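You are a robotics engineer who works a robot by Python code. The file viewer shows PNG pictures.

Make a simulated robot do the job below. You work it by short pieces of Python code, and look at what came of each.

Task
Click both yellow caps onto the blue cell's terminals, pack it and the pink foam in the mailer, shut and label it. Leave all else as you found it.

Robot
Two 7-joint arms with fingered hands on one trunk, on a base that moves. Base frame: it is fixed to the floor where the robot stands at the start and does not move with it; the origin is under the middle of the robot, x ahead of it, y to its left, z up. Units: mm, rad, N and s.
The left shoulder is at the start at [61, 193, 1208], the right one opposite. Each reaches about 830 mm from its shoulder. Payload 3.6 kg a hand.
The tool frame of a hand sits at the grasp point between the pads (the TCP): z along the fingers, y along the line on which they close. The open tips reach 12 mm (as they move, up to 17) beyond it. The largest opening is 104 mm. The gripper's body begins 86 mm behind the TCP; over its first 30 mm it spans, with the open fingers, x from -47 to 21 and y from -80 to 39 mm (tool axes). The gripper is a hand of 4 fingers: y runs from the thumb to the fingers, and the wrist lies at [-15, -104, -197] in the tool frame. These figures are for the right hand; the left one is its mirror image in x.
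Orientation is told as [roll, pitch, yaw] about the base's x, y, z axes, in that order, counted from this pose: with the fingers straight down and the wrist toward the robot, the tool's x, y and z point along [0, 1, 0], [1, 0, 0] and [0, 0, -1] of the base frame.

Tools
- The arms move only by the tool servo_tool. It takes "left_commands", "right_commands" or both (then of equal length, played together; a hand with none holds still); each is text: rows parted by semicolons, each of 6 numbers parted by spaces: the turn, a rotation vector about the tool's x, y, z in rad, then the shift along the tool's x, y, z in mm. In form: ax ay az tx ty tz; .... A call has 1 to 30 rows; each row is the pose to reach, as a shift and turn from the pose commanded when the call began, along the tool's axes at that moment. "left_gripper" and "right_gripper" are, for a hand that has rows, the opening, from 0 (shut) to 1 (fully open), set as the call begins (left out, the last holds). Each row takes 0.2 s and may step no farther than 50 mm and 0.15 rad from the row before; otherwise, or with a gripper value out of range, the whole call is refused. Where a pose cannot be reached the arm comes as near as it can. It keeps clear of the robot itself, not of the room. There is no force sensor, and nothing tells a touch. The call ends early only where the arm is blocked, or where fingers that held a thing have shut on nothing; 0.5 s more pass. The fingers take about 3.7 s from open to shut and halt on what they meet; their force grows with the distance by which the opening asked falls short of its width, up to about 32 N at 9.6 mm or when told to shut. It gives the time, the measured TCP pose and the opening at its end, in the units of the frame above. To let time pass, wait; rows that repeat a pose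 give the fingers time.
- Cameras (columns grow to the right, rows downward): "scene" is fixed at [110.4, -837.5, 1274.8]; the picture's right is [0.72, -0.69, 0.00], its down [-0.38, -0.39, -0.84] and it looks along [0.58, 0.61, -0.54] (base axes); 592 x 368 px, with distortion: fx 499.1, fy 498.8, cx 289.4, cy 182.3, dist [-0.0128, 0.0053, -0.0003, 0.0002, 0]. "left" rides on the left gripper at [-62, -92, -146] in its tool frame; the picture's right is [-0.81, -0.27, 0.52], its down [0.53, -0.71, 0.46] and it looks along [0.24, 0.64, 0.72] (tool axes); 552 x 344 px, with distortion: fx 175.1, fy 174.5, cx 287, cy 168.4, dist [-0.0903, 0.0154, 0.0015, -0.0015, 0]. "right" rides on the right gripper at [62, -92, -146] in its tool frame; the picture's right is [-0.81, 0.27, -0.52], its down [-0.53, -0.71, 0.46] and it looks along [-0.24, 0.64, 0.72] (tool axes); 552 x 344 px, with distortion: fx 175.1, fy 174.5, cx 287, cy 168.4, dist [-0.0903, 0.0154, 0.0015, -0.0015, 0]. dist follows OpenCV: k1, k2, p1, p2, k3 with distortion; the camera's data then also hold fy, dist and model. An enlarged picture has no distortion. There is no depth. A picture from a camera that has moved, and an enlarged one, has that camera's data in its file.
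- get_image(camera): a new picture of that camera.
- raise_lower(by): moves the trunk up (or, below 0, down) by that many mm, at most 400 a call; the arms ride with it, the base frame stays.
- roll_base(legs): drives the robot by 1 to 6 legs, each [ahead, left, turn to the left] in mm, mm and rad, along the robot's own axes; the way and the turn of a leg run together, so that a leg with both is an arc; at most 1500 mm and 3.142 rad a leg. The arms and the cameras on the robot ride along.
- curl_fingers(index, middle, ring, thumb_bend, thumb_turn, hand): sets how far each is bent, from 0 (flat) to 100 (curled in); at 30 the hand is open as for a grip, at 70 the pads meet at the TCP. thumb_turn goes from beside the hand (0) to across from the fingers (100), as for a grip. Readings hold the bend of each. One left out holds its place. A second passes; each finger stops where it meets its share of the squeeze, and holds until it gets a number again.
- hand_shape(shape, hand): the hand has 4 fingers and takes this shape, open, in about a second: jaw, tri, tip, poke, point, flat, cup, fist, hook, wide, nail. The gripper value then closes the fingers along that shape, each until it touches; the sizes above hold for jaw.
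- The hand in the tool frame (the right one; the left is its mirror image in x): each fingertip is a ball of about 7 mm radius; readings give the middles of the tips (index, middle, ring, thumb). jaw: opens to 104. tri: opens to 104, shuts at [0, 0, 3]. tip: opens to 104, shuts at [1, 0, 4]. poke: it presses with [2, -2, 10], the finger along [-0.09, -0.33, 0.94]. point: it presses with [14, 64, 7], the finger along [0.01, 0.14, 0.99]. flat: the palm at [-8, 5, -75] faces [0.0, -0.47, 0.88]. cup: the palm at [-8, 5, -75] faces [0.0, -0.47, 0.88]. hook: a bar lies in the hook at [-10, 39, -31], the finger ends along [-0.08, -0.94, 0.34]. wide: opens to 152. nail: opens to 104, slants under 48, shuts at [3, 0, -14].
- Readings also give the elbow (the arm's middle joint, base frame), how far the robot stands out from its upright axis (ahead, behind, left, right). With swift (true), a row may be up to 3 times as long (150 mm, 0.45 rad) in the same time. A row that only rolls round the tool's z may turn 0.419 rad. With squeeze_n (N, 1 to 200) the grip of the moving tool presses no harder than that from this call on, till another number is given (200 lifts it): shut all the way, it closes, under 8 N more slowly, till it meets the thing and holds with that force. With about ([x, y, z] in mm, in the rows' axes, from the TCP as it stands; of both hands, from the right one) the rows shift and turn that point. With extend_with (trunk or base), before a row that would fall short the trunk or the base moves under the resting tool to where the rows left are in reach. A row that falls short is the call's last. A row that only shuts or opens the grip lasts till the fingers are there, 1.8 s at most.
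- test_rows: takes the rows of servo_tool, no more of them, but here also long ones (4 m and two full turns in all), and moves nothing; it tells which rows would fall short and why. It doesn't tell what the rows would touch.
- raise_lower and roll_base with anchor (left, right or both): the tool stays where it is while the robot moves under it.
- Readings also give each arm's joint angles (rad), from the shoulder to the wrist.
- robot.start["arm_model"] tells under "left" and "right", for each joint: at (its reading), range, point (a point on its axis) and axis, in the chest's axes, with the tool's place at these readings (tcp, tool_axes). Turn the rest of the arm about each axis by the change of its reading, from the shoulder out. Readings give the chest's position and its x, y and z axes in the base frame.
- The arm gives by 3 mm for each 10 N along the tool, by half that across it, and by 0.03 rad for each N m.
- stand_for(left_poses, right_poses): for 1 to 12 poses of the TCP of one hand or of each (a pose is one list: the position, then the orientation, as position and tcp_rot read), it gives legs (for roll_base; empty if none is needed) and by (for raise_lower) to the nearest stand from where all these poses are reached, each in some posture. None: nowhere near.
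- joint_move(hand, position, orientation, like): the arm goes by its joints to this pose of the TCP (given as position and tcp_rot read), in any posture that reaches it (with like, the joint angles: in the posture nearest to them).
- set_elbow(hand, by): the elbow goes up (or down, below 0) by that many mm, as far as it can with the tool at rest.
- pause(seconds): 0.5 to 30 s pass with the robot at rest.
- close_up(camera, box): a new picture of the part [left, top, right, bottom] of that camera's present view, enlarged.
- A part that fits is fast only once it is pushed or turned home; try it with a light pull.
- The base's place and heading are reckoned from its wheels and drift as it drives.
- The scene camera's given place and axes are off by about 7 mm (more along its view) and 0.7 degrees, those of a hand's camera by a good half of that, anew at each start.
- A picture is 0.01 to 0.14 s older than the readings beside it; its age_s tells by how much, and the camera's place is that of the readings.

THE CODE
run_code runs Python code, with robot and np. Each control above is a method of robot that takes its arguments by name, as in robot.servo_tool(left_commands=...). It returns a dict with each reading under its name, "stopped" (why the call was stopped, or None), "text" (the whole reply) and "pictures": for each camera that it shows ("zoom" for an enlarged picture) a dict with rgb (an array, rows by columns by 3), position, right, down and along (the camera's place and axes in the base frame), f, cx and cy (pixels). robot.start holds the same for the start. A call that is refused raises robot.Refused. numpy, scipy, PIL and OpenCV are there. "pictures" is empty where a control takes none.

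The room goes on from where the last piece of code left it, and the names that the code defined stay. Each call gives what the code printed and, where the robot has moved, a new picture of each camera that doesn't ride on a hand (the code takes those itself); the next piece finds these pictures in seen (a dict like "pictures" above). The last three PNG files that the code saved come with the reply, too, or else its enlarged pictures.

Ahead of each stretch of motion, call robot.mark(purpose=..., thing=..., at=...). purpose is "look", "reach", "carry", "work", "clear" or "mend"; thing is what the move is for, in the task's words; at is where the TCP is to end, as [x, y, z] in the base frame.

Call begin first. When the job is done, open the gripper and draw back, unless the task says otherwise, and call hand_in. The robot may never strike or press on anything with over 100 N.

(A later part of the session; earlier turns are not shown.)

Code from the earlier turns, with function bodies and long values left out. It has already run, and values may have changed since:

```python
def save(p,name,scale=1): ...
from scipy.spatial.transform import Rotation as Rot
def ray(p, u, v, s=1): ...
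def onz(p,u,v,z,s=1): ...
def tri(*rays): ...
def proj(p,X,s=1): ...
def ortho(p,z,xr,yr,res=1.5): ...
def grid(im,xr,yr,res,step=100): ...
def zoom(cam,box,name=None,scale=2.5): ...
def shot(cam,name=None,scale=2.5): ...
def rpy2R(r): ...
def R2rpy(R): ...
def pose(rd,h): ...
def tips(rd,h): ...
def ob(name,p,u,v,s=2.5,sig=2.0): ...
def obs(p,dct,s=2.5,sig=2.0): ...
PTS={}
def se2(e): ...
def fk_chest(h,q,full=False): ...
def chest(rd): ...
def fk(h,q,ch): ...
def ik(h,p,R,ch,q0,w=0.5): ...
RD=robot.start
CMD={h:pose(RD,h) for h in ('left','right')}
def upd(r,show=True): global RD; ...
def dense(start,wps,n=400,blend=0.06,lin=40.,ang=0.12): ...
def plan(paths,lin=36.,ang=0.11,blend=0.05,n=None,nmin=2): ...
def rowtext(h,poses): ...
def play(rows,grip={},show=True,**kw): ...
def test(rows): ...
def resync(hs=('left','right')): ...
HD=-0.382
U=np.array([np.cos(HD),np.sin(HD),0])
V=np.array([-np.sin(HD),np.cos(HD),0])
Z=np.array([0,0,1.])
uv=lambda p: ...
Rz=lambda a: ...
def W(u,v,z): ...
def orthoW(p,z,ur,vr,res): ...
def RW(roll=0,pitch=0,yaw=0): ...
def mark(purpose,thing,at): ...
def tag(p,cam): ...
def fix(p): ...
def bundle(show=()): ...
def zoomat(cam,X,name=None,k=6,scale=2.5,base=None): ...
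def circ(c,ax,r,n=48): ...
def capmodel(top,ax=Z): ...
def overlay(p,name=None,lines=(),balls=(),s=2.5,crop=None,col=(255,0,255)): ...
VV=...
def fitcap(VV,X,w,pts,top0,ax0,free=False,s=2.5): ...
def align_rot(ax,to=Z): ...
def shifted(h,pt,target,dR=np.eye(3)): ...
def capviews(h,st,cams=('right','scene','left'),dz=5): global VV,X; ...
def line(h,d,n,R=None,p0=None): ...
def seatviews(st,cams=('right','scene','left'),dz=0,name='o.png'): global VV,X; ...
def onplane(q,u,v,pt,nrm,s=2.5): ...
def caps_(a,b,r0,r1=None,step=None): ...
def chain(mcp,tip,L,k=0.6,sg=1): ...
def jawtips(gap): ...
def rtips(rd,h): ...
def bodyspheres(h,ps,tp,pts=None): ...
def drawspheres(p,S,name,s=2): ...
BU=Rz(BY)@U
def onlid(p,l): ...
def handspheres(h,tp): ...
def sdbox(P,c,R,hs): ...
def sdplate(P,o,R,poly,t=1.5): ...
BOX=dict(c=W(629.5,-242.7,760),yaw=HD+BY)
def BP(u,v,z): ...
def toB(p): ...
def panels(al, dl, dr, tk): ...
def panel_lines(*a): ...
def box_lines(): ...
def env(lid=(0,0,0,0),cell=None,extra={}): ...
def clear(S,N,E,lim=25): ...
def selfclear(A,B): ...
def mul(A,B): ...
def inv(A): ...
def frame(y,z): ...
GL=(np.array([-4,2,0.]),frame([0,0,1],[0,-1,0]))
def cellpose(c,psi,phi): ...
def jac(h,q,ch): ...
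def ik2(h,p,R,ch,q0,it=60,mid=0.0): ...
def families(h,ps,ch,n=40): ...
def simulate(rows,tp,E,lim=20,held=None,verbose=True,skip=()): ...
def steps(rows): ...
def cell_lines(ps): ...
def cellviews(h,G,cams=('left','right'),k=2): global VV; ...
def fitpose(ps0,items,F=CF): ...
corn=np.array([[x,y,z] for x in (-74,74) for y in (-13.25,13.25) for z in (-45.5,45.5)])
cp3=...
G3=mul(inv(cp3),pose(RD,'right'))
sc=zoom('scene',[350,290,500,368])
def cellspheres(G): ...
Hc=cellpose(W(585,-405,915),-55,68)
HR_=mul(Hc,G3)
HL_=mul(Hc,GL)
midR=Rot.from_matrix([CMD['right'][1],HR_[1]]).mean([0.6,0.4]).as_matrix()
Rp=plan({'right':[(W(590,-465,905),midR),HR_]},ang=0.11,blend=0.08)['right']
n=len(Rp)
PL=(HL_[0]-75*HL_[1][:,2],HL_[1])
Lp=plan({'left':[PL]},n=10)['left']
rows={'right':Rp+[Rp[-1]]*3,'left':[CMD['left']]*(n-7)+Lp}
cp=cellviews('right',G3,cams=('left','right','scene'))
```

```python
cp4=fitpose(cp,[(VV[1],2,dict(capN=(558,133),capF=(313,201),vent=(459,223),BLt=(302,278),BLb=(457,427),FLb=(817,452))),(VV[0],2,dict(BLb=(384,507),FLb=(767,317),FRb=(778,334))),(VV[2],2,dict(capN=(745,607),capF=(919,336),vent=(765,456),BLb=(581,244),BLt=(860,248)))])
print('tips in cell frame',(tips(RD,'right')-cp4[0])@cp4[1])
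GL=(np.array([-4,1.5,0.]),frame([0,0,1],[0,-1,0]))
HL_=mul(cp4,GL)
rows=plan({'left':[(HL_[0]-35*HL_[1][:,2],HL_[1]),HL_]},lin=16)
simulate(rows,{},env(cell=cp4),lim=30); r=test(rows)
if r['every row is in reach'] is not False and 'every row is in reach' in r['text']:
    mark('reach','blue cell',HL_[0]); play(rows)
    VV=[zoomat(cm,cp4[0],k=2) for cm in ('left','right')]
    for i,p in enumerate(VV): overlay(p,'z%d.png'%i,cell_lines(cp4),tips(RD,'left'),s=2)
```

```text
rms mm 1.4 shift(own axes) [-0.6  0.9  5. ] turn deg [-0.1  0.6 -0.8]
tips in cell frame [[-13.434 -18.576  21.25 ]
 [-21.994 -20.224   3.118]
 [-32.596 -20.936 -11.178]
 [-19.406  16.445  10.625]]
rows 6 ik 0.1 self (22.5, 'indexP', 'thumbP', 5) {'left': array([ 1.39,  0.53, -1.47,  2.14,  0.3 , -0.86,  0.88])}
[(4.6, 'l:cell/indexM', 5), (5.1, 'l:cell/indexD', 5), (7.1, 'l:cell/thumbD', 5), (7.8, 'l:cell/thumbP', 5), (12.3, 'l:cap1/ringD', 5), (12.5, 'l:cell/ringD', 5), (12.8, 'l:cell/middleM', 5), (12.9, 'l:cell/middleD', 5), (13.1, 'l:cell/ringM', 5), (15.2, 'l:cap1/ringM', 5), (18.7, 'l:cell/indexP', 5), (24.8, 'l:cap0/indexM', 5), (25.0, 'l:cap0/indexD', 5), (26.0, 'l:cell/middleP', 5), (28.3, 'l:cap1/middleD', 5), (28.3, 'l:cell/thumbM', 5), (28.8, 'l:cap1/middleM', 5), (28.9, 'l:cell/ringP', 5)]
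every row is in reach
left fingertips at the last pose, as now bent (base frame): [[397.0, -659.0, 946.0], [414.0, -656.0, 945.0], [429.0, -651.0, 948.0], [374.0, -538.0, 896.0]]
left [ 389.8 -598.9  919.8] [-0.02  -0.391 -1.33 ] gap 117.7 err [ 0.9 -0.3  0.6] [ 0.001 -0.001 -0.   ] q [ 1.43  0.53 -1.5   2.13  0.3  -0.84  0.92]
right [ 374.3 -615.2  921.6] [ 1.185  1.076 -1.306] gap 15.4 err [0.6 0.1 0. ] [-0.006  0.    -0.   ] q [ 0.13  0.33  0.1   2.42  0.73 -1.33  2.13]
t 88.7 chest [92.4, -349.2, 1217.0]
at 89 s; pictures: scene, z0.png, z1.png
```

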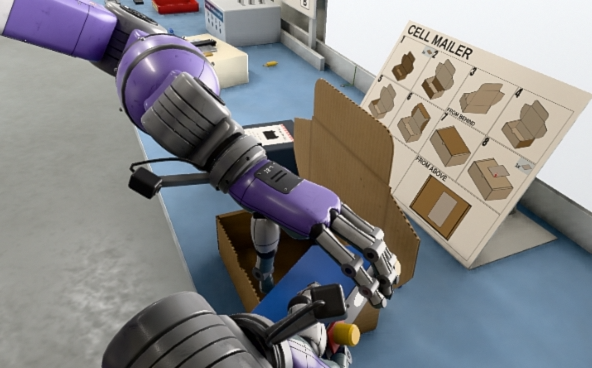

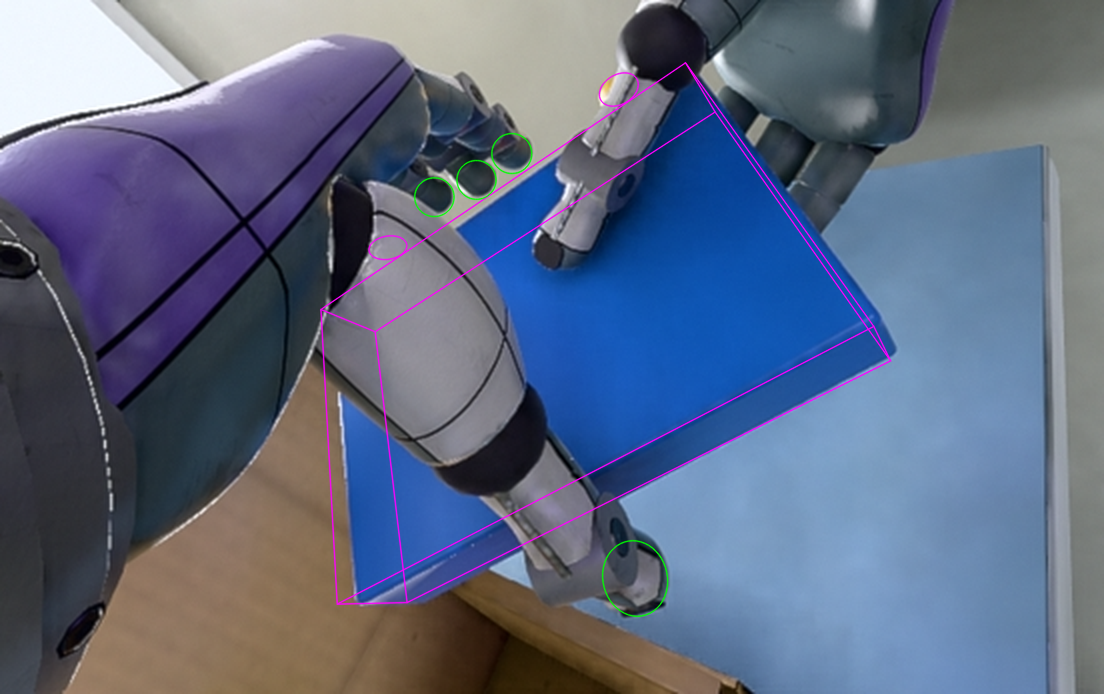

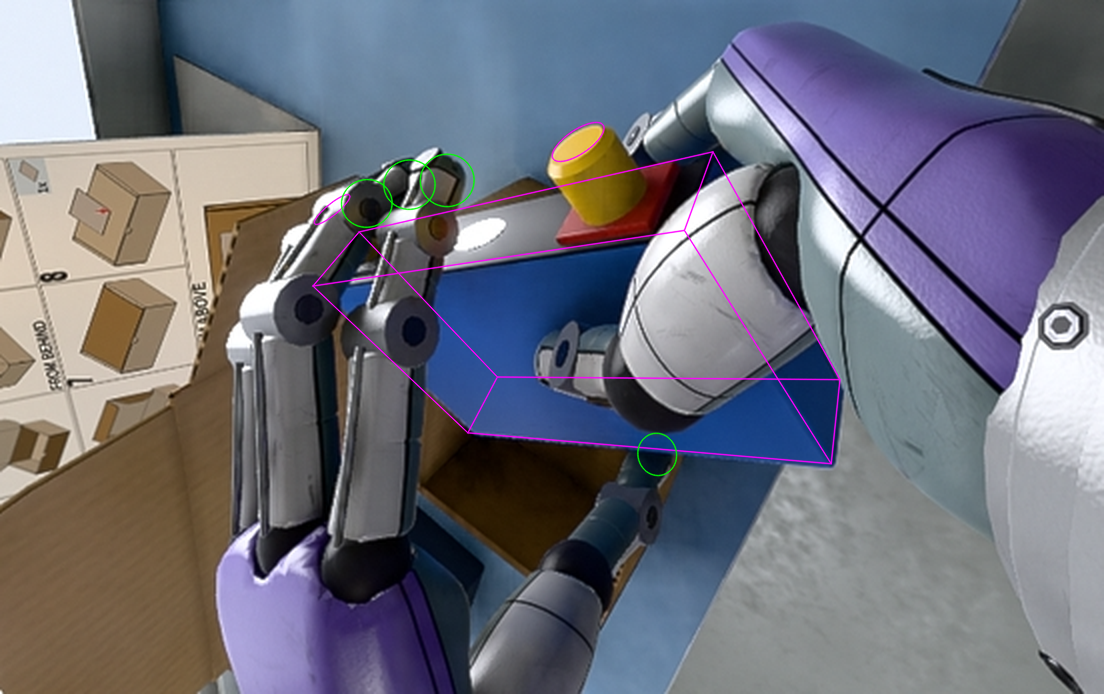

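```python
cp5=fitpose(cp4,[(VV[1],2,dict(capN=(577,143),vent=(479,235),BLb=(470,436),FLb=(833,466))),(VV[0],2,dict(BLb=(355,600),FLb=(878,312),FRb=(897,352),BRb=(420,600)))])
HL_=mul(cp5,(np.array([-4.5,1.0,0]),GL[1]))
play(plan({'left':[HL_]},n=2),grip={'left':0},squeeze_n=200,show=False)
play({'left':[CMD['left']]*3})
print(RD['left_fingertips'],RD['left_bend'],RD['right_fingertips'])
print('left tips in cell frame',(tips(RD,'left')-cp5[0])@cp5[1])
VV=[zoomat(cm,cp4[0],k=2) for cm in ('left','right')]
for i,p in enumerate(VV): overlay(p,'z%d.png'%i,cell_lines(cp5),tips(RD,'left'),s=2)
```

```text
rms mm 1.2 shift(own axes) [-2.2  0.9 -0.4] turn deg [-0.   0.7 -0.9]
left [ 386.  -599.4  920. ] [-0.045 -0.395 -1.315] gap 86.6 err [-0.1 -0.7  0.4] [-0.004  0.002 -0.   ] q [ 1.42  0.53 -1.5   2.14  0.3  -0.84  0.93]
right [ 374.3 -615.4  921.6] [ 1.183  1.077 -1.308] gap 15.3 err [ 0.6 -0.1  0. ] [-0.005  0.001 -0.   ] q [ 0.13  0.33  0.1   2.42  0.73 -1.33  2.13]
t 90.7 chest [92.4, -349.3, 1217.0]
[[-6.7, 47.3, 3.7], [11.4, 47.1, 3.5], [28.4, 47.5, -0.1], [-0.9, -53.7, 2.8]] [39.0, 39.0, 40.0, 35.0, 98.0] [[6.8, 18.0, 4.9], [-10.8, 17.7, 4.1], [-27.3, 16.1, -0.1], [-1.1, -18.3, 2.8]]
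left tips in cell frame [[-11.472  -2.418  48.084]
 [  6.629  -2.264  47.873]
 [ 23.638   1.295  48.252]
 [ -5.73   -1.833 -52.921]]
at 91 s; pictures: scene, z0.png, z1.png
```

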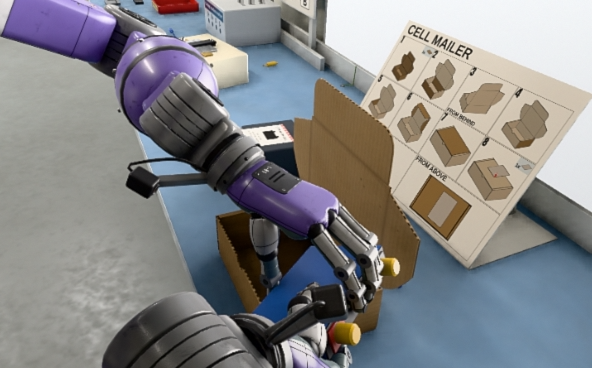

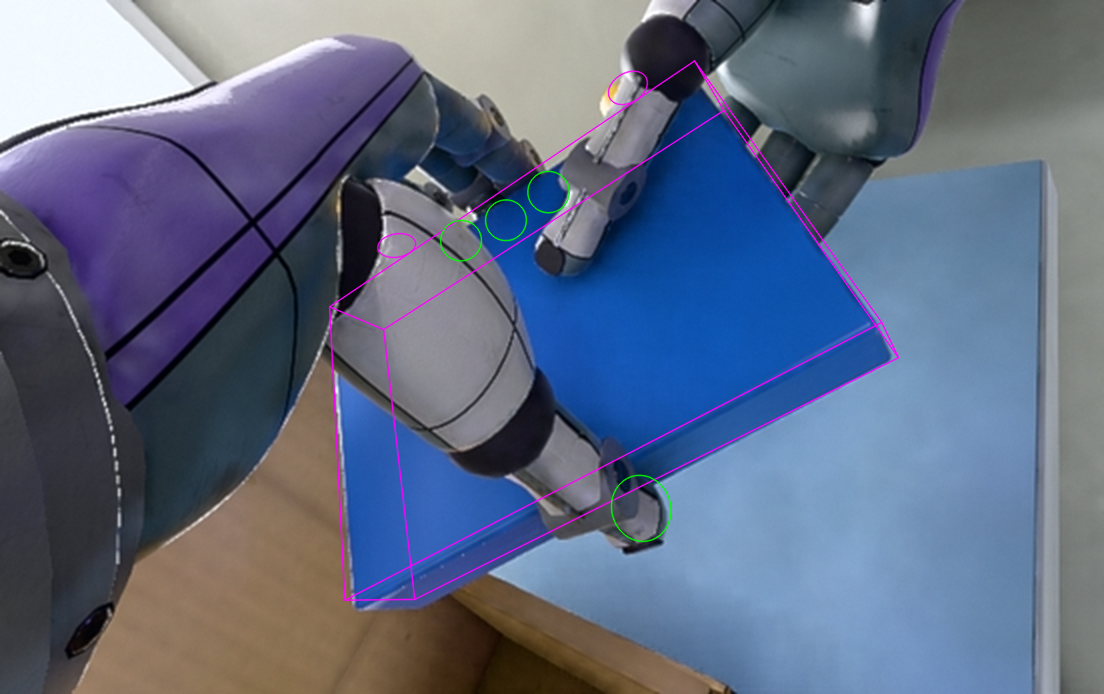

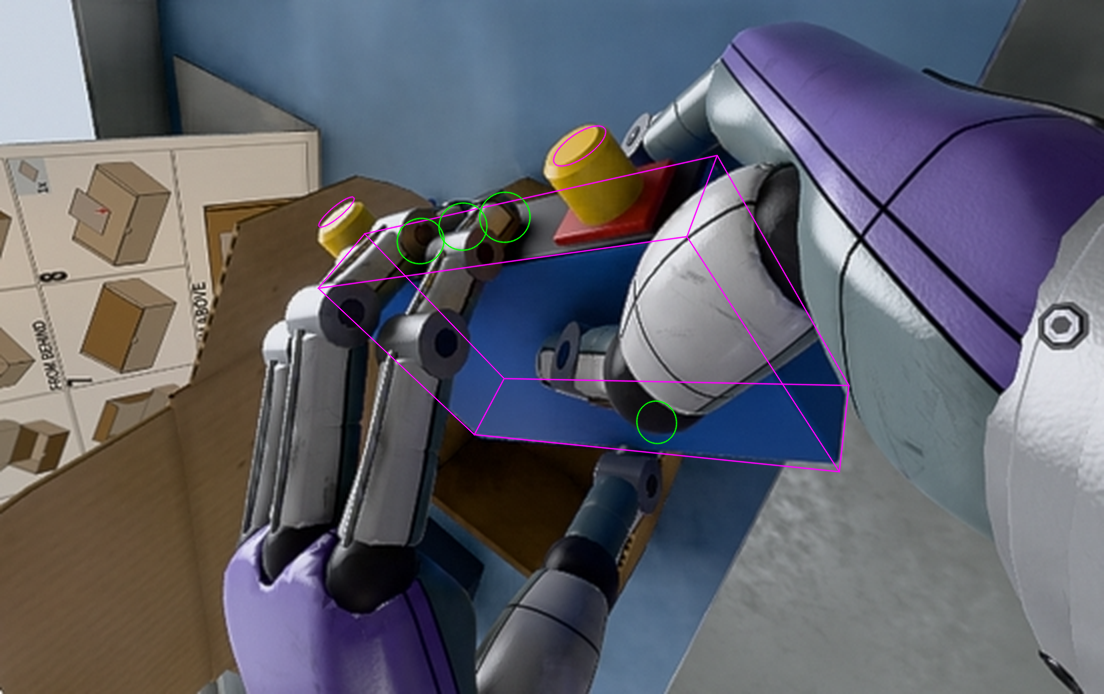

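```python
mark('clear','blue cell',CMD['right'][0]-110*CMD['right'][1][:,2])
play({'right':[CMD['right']]*2},grip={'right':0.38})
print(RD['left_fingertips'],RD['right_fingertips'])
VV=[zoomat(cm,cp4[0],k=2) for cm in ('left','right')]
for i,p in enumerate(VV): overlay(p,'z%d.png'%i,cell_lines(cp5),tips(RD,'left'),s=2)
```

```text
left [ 385.5 -599.   917.3] [-0.049 -0.393 -1.314] gap 92.9 err [-0.6 -0.3 -2.3] [-0.003  0.006 -0.001] q [ 1.41  0.53 -1.5   2.13  0.29 -0.84  0.93]
right [ 374.5 -615.3  922. ] [ 1.189  1.078 -1.3  ] gap 39.9 err [0.8 0.  0.4] [-0.004 -0.001  0.002] q [ 0.13  0.33  0.1   2.42  0.73 -1.33  2.13]
t 92.2 chest [92.4, -349.3, 1217.0]
[[-5.9, 46.0, 3.4], [10.9, 45.9, 3.5], [26.7, 45.9, 1.1], [-1.0, -56.2, 2.9]] [[5.6, 26.9, 4.1], [-10.7, 26.8, 4.4], [-26.7, 27.9, -0.1], [0.1, -28.4, 2.8]]
at 92 s; pictures: scene, z0.png, z1.png
```

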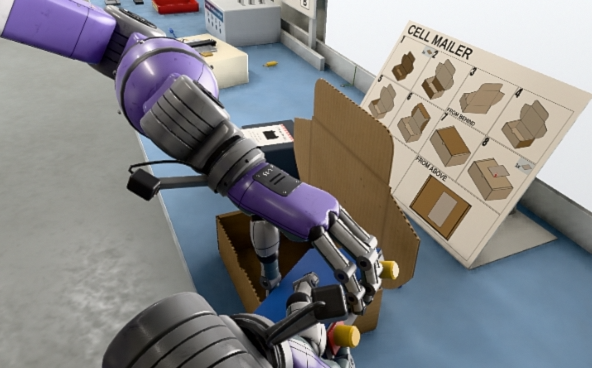

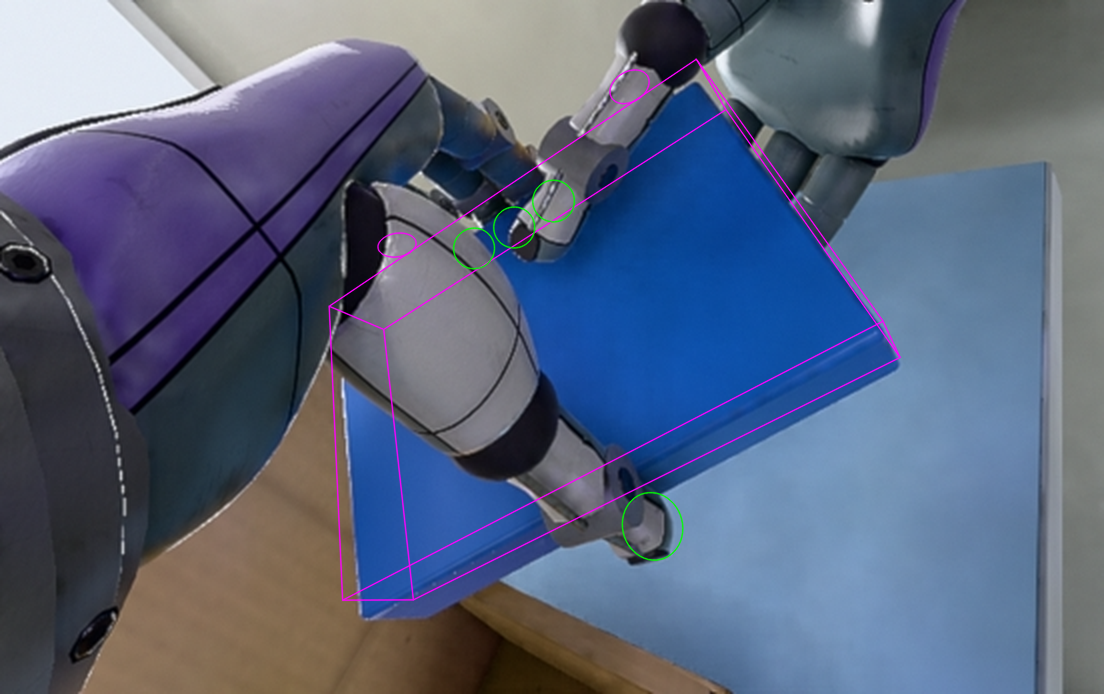

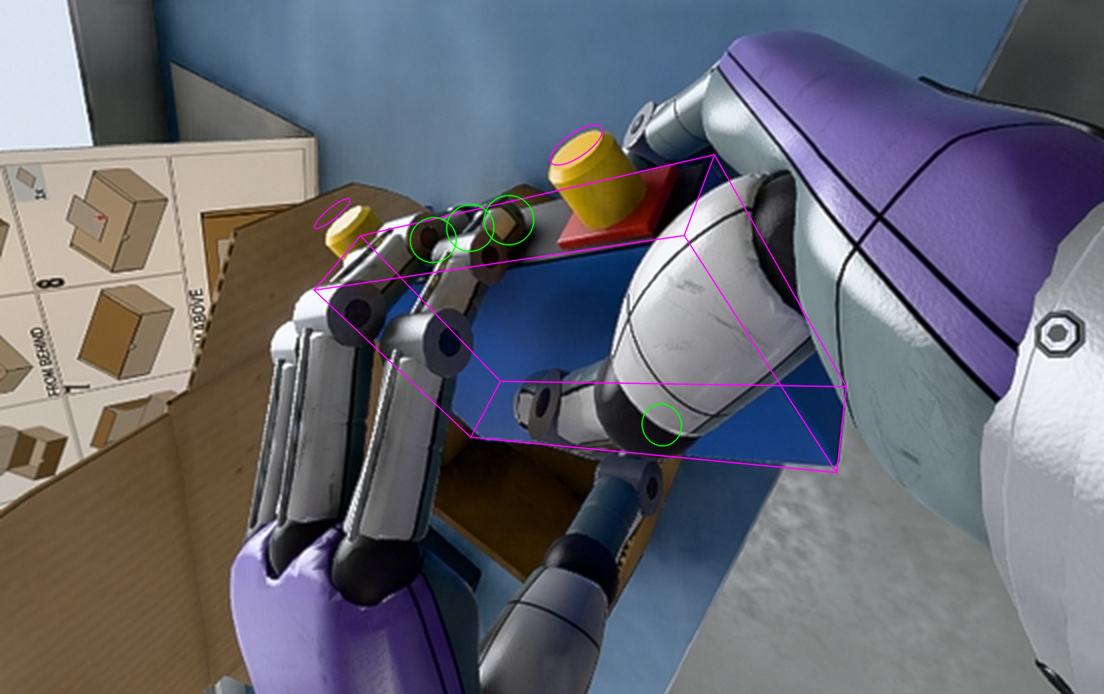

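```python
cp6=fitpose(cp5,[(VV[1],2,dict(capN=(575,147),capF=(343,221),FLb=(835,470))),(VV[0],2,dict(BLb=(362,617),FLb=(880,333),FRb=(900,366),FLt=(698,82)))])
GL2=mul(inv(cp6),pose(RD,'left')); print(GL2)
pr,Rr=CMD['right']; d=-0.85*cp6[1][:,0]+0.5*cp6[1][:,2]; dn=-2*cp6[1][:,1]
Rp=plan({'right':[(pr+20*d+dn,Rr),(pr+115*d+dn,Rr)]},n=8,blend=0.02)['right']
simulate({'right':Rp},{},env(cell=cp6),lim=15)
def cellflat(u,v,z): 
    Rb=Rz(BOX['yaw']); return BP(u,v,z),np.stack([Rb[:,1],Z,Rb[:,0]],1)
CF_=cellflat(-1,0,3+13.25); PLC=mul(CF_,GL2); ABV=mul(cellflat(-3,0,102),GL2)
midR=Rot.from_matrix([CMD['left'][1],ABV[1]]).mean([0.25,0.75]).as_matrix()
Lp=plan({'left':[(BP(-25,-40,140),midR),ABV]},ang=0.1,blend=0.08)['left']
rows={'right':Rp+[Rp[-1]]*(len(Lp)-2),'left':[CMD['left']]*6+Lp}
simulate(rows,{},env(),lim=30,held=('left',cellspheres(GL2))); r=test(rows); steps(rows)
print(clear(*bodyspheres('left',PLC,rtips(RD,'left')),env(),15))
```

```text
rms mm 1.2 shift(own axes) [ 1.5 -3.1 -4. ] turn deg [ 0.   1.3 -0.6]
(array([-6.621,  1.8  ,  3.075]), array([[ 1.   , -0.021,  0.005],
       [ 0.005,  0.001, -1.   ],
       [ 0.021,  1.   ,  0.001]]))
rows 8 ik 0.0 self (18.4, 'indexM', 'thumbD', 0) {'right': array([-0.1 ,  0.49,  0.54,  2.42,  1.18, -1.29,  1.97])}
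[(5.1, 'r:cell/thumbD', 1), (6.1, 'r:cell/indexD', 0), (6.8, 'r:cell/thumbM', 0), (7.8, 'r:cell/middleD', 0), (8.0, 'r:cell/thumbP', 1), (8.8, 'r:cell/thumbB', 0), (10.8, 'r:cell/ringD', 0), (10.9, 'r:cell/indexP', 0), (11.6, 'r:cap0/thumbD', 3), (11.6, 'r:cell/indexM', 0), (11.9, 'r:cap0/indexD', 2)]
rows 19 ik 0.1 self (18.4, 'indexM', 'thumbD', 0) {'right': array([-0.13,  0.54,  0.53,  2.42,  1.18, -1.24,  1.99]), 'left': array([ 1.23,  0.58, -1.24,  2.1 ,  0.33, -1.59,  1.28])}
[(7.0, 'l:lid/HELD', 18), (8.7, 'l:lid/middleP', 18), (9.2, 'l:lid/middleM', 18), (10.6, 'l:lid/middleD', 18), (12.3, 'l:lid/ringM', 18), (12.8, 'l:lid/ringD', 18), (12.8, 'l:lid/ringP', 18), (17.1, 'l:lid/indexM', 18), (17.6, 'l:lid/indexD', 18), (20.2, 'l:lid/indexP', 18), (22.0, 'l:dustR/HELD', 9), (23.1, 'l:front/thumbD', 18), (24.0, 'l:back/HELD', 18), (27.3, 'l:front/HELD', 17)]
every row is in reach
left fingertips at the last pose, as now bent (base frame): [[531.0, -490.0, 860.0], [538.0, -475.0, 860.0], [544.0, -460.0, 863.0], [440.0, -445.0, 861.0]]
right fingertips at the last pose, as now bent (base frame): [[304.0, -706.0, 926.0], [294.0, -694.0, 919.0], [282.0, -686.0, 911.0], [293.0, -677.0, 972.0]]
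right max step 17.8 0.0
left max step 19.5 0.095
[(2.3, 'floor/thumbD'), (4.4, 'floor/indexD'), (4.4, 'floor/middleD'), (5.3, 'table/thumbD'), (6.7, 'back/middleP'), (6.8, 'floor/ringD'), (7.2, 'back/middleM'), (7.4, 'table/indexD'), (7.4, 'table/middleD'), (8.6, 'back/middleD'), (9.7, 'front/thumbD'), (9.8, 'table/ringD'), (10.3, 'back/ringM'), (10.8, 'back/ringD'), (10.8, 'back/ringP'), (11.9, 'lid/middleP'), (12.4, 'lid/middleM'), (13.4, 'lid/ringP'), (13.9, 'lid/ringM'), (14.2, 'front/thumbP')]
at 92 s; pictures: scene
```

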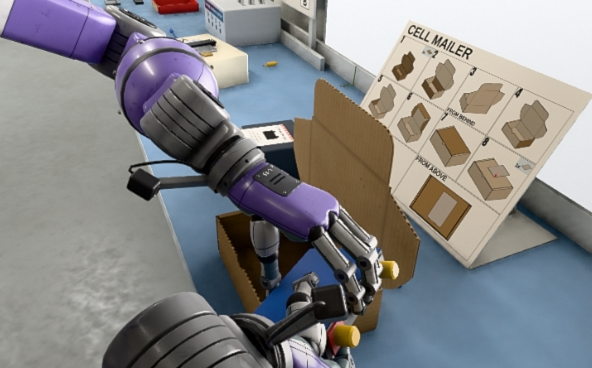

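```python
mark('carry','blue cell into the mailer',PLC[0])
play(rows)
print(RD['left_fingertips'])
cp=mul(pose(RD,'left'),inv(GL2)); VV=[zoomat(cm,cp[0],k=2) for cm in ('left','right','scene')]
for i,p in enumerate(VV): overlay(p,'z%d.png'%i,cell_lines(cp)+box_lines(),s=2)
```

```text
left [ 490.5 -467.6  860.9] [-0.001  0.002 -0.414] gap 92.7 err [-0.7 -1.6 -2.9] [-0.004  0.005 -0.001] q [ 1.31  0.6  -1.34  2.09  0.37 -1.55  1.35]
right [ 294.1 -691.1  947.5] [ 1.189  1.078 -1.303] gap 39.8 err [0.  0.8 0.2] [-0.004 -0.001 -0.001] q [-0.09  0.48  0.54  2.42  1.17 -1.31  1.96]
t 96.3 chest [92.5, -349.1, 1217.2]
[[-5.9, 46.0, 3.4], [10.9, 45.9, 3.5], [27.8, 46.5, 0.4], [-1.0, -56.2, 2.9]]
at 96 s; pictures: scene, z0.png, z1.png, z2.png
```

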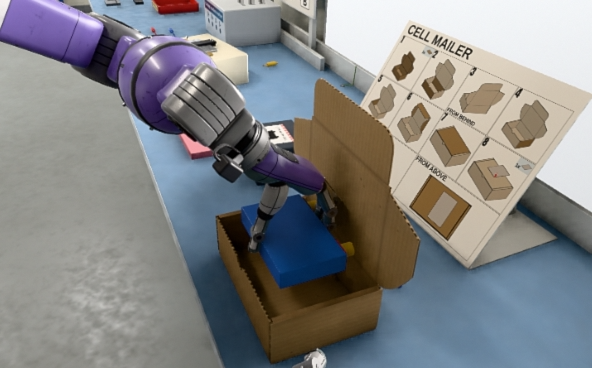

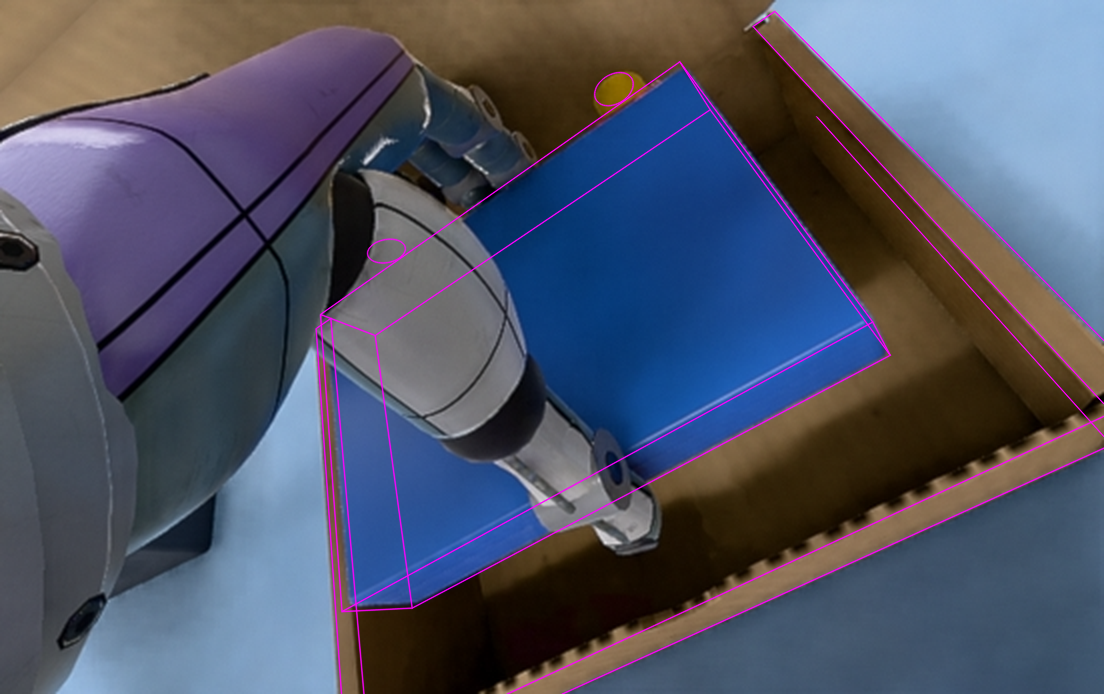

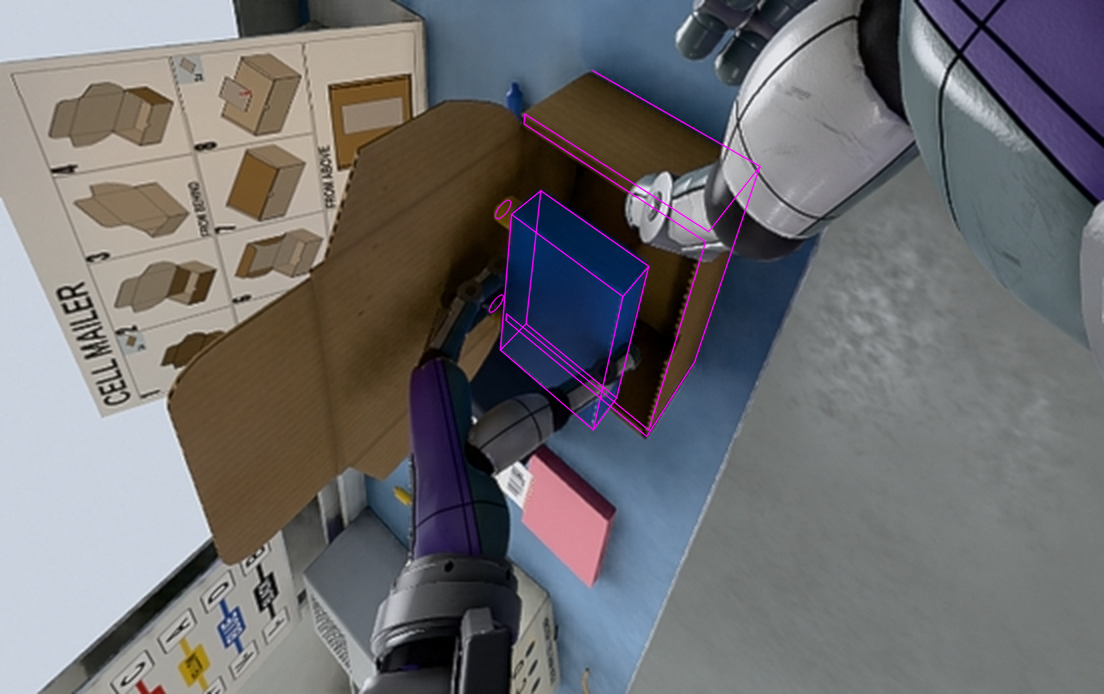

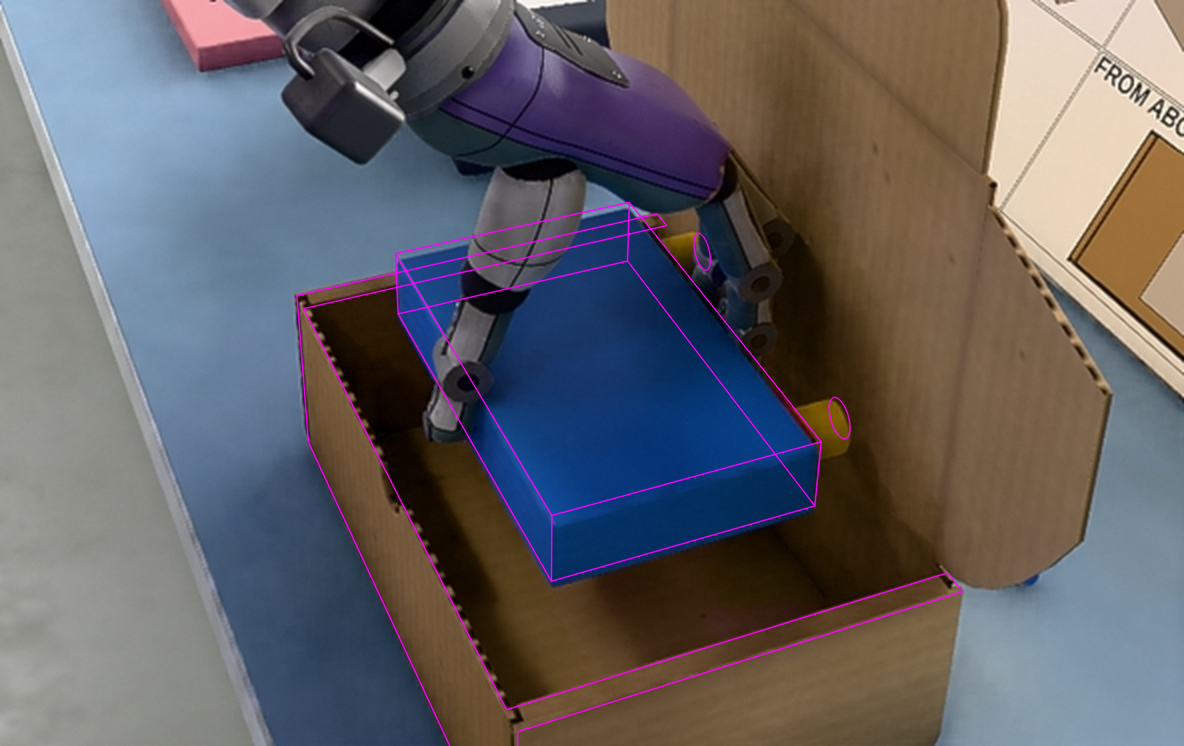

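```python
PLC=mul(cellflat(-2.5,1.5,17.5),GL2)
play(plan({'left':[PLC]},n=8))
print(RD['left_fingertips'])
CELLB=cellflat(-2.5,0,16.25); VV=[zoomat(cm,CELLB[0],k=2) for cm in ('left','scene')]
for i,p in enumerate(VV): overlay(p,'z%d.png'%i,cell_lines(CELLB)+box_lines(),s=2)
```

```text
left [ 491.7 -465.7  780.1] [-0.001  0.004 -0.416] gap 92.7 err [-0.5 -0.9  0.8] [-0.004  0.007 -0.003] q [ 1.21  0.58 -1.42  1.92  0.22 -1.36  1.39]
right [ 293.6 -690.8  947.8] [ 1.19   1.077 -1.301] gap 39.8 err [-0.5  1.1  0.5] [-0.005 -0.002  0.001] q [-0.08  0.48  0.54  2.43  1.17 -1.31  1.96]
t 98.2 chest [90.7, -350.2, 1217.7]
[[-5.9, 46.0, 3.4], [10.9, 45.9, 3.5], [27.8, 46.5, 0.4], [0.7, -56.0, 3.4]]
at 98 s; pictures: scene, z0.png, z1.png
```

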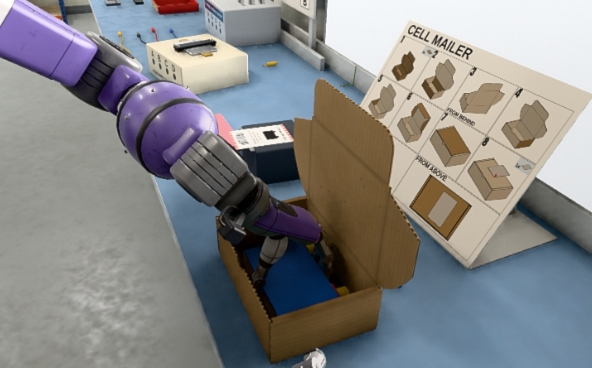

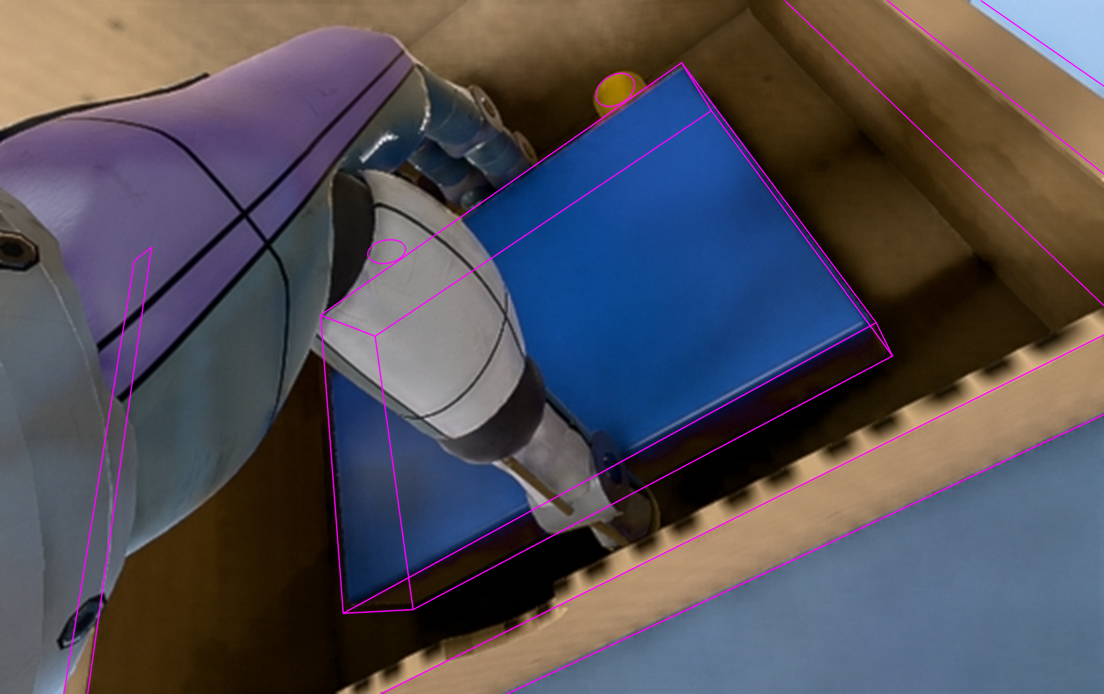

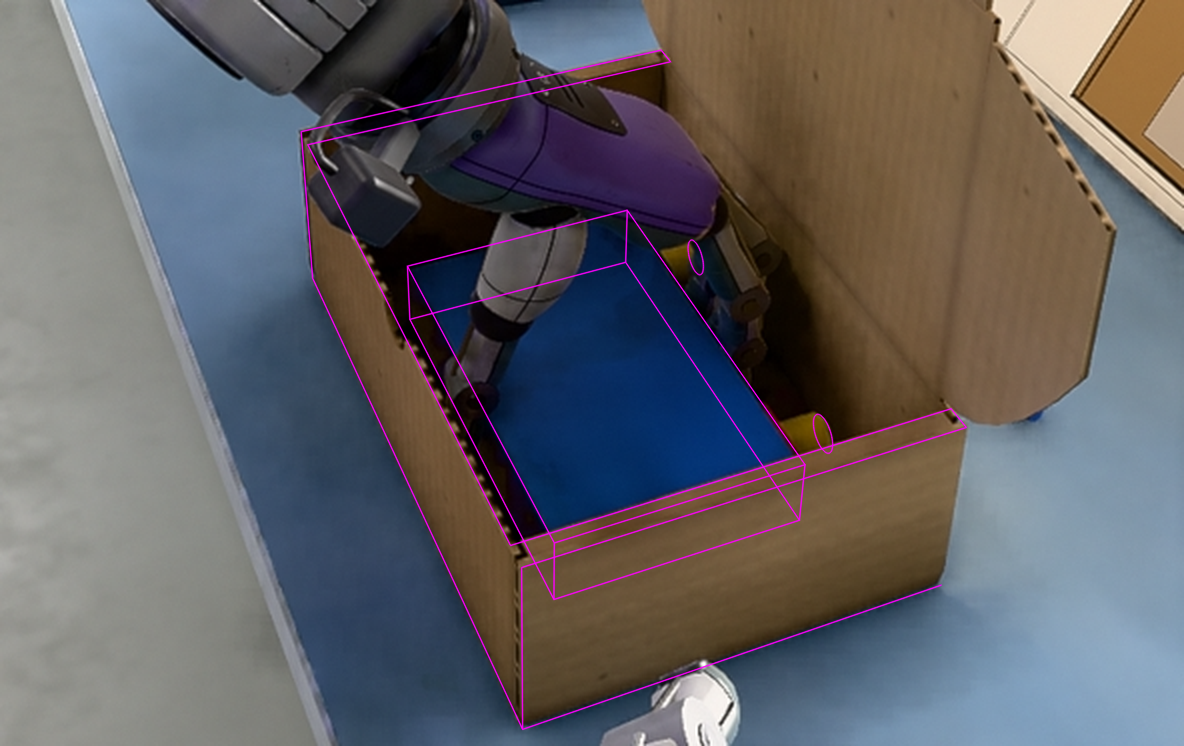

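```python
FC=np.mean([PTS[n] for n in ('foamFL','foamFR','foamBL','foamBR')],0)
mark('clear','blue cell',CMD['left'][0]+[0,0,90])
play({'left':line('left',-2.8*BU+[0,0,1],2)},grip={'left':0.65})
print(RD['left_fingertips'])
FG=(np.array([*(FC-4*V)[:2],768.0]),RW(yaw=0.012))
p_,R_=CMD['left']
rows=plan({'left':[(p_+[0,0,50],R_),(p_+[0,0,115]-8*BU,R_),(W(615,60,895),RW()),(FG[0]+[0,0,110]-8*U,FG[1]),(FG[0]+[0,0,35],FG[1])]},blend=0.025,lin=36)
simulate(rows,{},env(cell=CELLB),lim=20); r=test(rows); steps(rows)
```

```text
left [ 489.4 -465.   780.6] [-0.001  0.001 -0.416] gap 98.4 err [-0.2 -1.2  0.3] [-0.005  0.004 -0.003] q [ 1.2   0.58 -1.42  1.93  0.22 -1.37  1.4 ]
right [ 293.8 -690.9  947.4] [ 1.189  1.08  -1.303] gap 39.8 err [-0.3  1.   0.1] [-0.002 -0.001 -0.001] q [-0.09  0.48  0.54  2.43  1.17 -1.31  1.96]
t 99.1 chest [91.2, -350.4, 1217.6]
[[-5.5, 49.5, 3.5], [11.3, 49.6, 3.9], [28.3, 49.3, 1.3], [-0.5, -58.8, 0.9]]
rows 25 ik 0.1 self (178.9, 'camera', 'thumbD', 2) {'left': array([ 1.01,  1.38, -1.1 ,  1.21,  1.86, -0.42, -0.39])}
[(-3.9, 'l:cell/indexD', 0), (-2.7, 'l:cell/middleD', 0), (-2.6, 'l:cell/ringD', 0), (2.4, 'l:cell/indexM', 0), (2.4, 'l:front/thumbD', 2), (3.5, 'l:cell/thumbD', 0), (6.6, 'l:cell/middleM', 0), (7.9, 'l:cell/ringM', 0), (8.4, 'l:front/thumbP', 0), (10.4, 'l:back/middleM', 0), (10.8, 'l:cell/thumbP', 0), (10.8, 'l:lid/middleM', 2), (10.9, 'l:back/middleD', 0), (10.9, 'l:back/middleP', 0), (10.9, 'l:lid/middleP', 1), (11.3, 'l:lid/middleD', 2), (12.8, 'l:back/ringM', 0), (13.2, 'l:lid/ringM', 2), (13.3, 'l:back/ringD', 0), (13.3, 'l:floor/middleD', 0), (13.6, 'l:cap1/ringD', 0), (13.6, 'l:floor/indexD', 0)]
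every row is in reach
left fingertips at the last pose, as now bent (base frame): [[744.0, -22.0, 799.0], [750.0, -6.0, 799.0], [756.0, 10.0, 802.0], [645.0, 23.0, 802.0]]
left max step 35.3 0.004
at 99 s; pictures: scene
```

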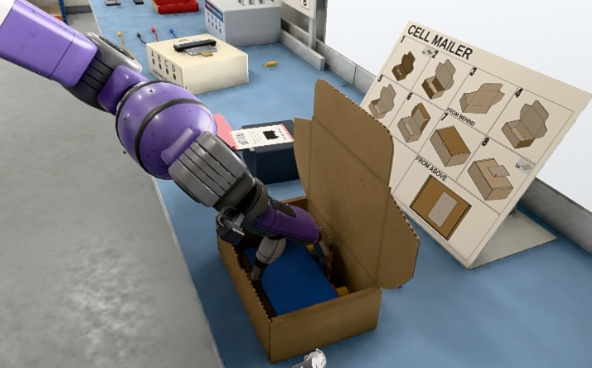

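```python
p_=p_+2.3*BU
rows=plan({'left':[(p_+[0,0,4],R_),(p_+[0,0,60],R_),(p_+[0,0,115]-6*BU,R_),(W(615,60,895),RW()),(FG[0]+[0,0,110]-8*U,FG[1]),(FG[0]+[0,0,35],FG[1])]},blend=0.02,lin=36)
rows['left'][0]=(p_+[0,0,2],R_)
play({'left':rows['left'][:8]}); print(RD['left_fingertips'],toB(RD['left_position']))
if not RD['stopped']:
    mark('reach','pink foam',FG[0])
    play({'left':rows['left'][8:]},grip={'left':0.86}); print(RD['left_fingertips'])
FOAM0=(np.array([*FC[:2],766.3]),Rz(HD+0.012))
def foam_lines(ps):
    c,R=ps; return [c+np.array([[-57.2,-85.5,z],[57.2,-85.5,z],[57.2,85.5,z],[-57.2,85.5,z],[-57.2,-85.5,z]])@R.T for z in (-7.2,7.2)]
a=shot('left'); overlay(a,'z0.png',foam_lines(FOAM0),tips(RD,'left'))
b=zoom('scene',[150,70,410,368]); overlay(b,'z1.png',foam_lines(FOAM0)+box_lines()+cell_lines(CELLB),tips(RD,'left'));
```

```text
left [ 514.5 -387.6  896. ] [-0.002 -0.002 -0.409] gap 98.3 err [ 0.1 -1.5  0.8] [-0.006  0.001 -0.004] q [ 1.32  0.89 -1.25  2.27  0.49 -1.47  1.29]
right [ 293.6 -691.   947.5] [ 1.19   1.08  -1.302] gap 39.8 err [-0.5  0.9  0.2] [-0.002 -0.001 -0.   ] q [-0.09  0.48  0.54  2.42  1.17 -1.31  1.96]
t 101.2 chest [90.8, -350.4, 1218.1]
[[-6.1, 51.9, 5.7], [10.9, 57.2, 3.9], [27.5, 57.4, 1.0], [0.0, -57.2, 2.1]] [ -8.3  74.8 136. ]
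left [701.    0.8 803.7] [-0.004 -0.002 -0.369] gap 124.2 err [ 1.7 -1.7  0.7] [-0.004 -0.     0.001] q [ 1.14  1.38 -1.27  1.2   1.93 -0.39 -0.42]
right [ 293.8 -691.1  947.8] [ 1.19   1.079 -1.302] gap 39.8 err [-0.3  0.8  0.5] [-0.003 -0.001 -0.   ] q [-0.09  0.48  0.54  2.42  1.17 -1.31  1.96]
t 105.1 chest [90.9, -349.8, 1218.1]
[[-6.8, 71.6, -2.9], [10.6, 73.0, -4.9], [28.3, 73.0, -7.7], [0.0, -72.5, -5.9]]
at 106 s; pictures: scene, z0.png, z1.png
```

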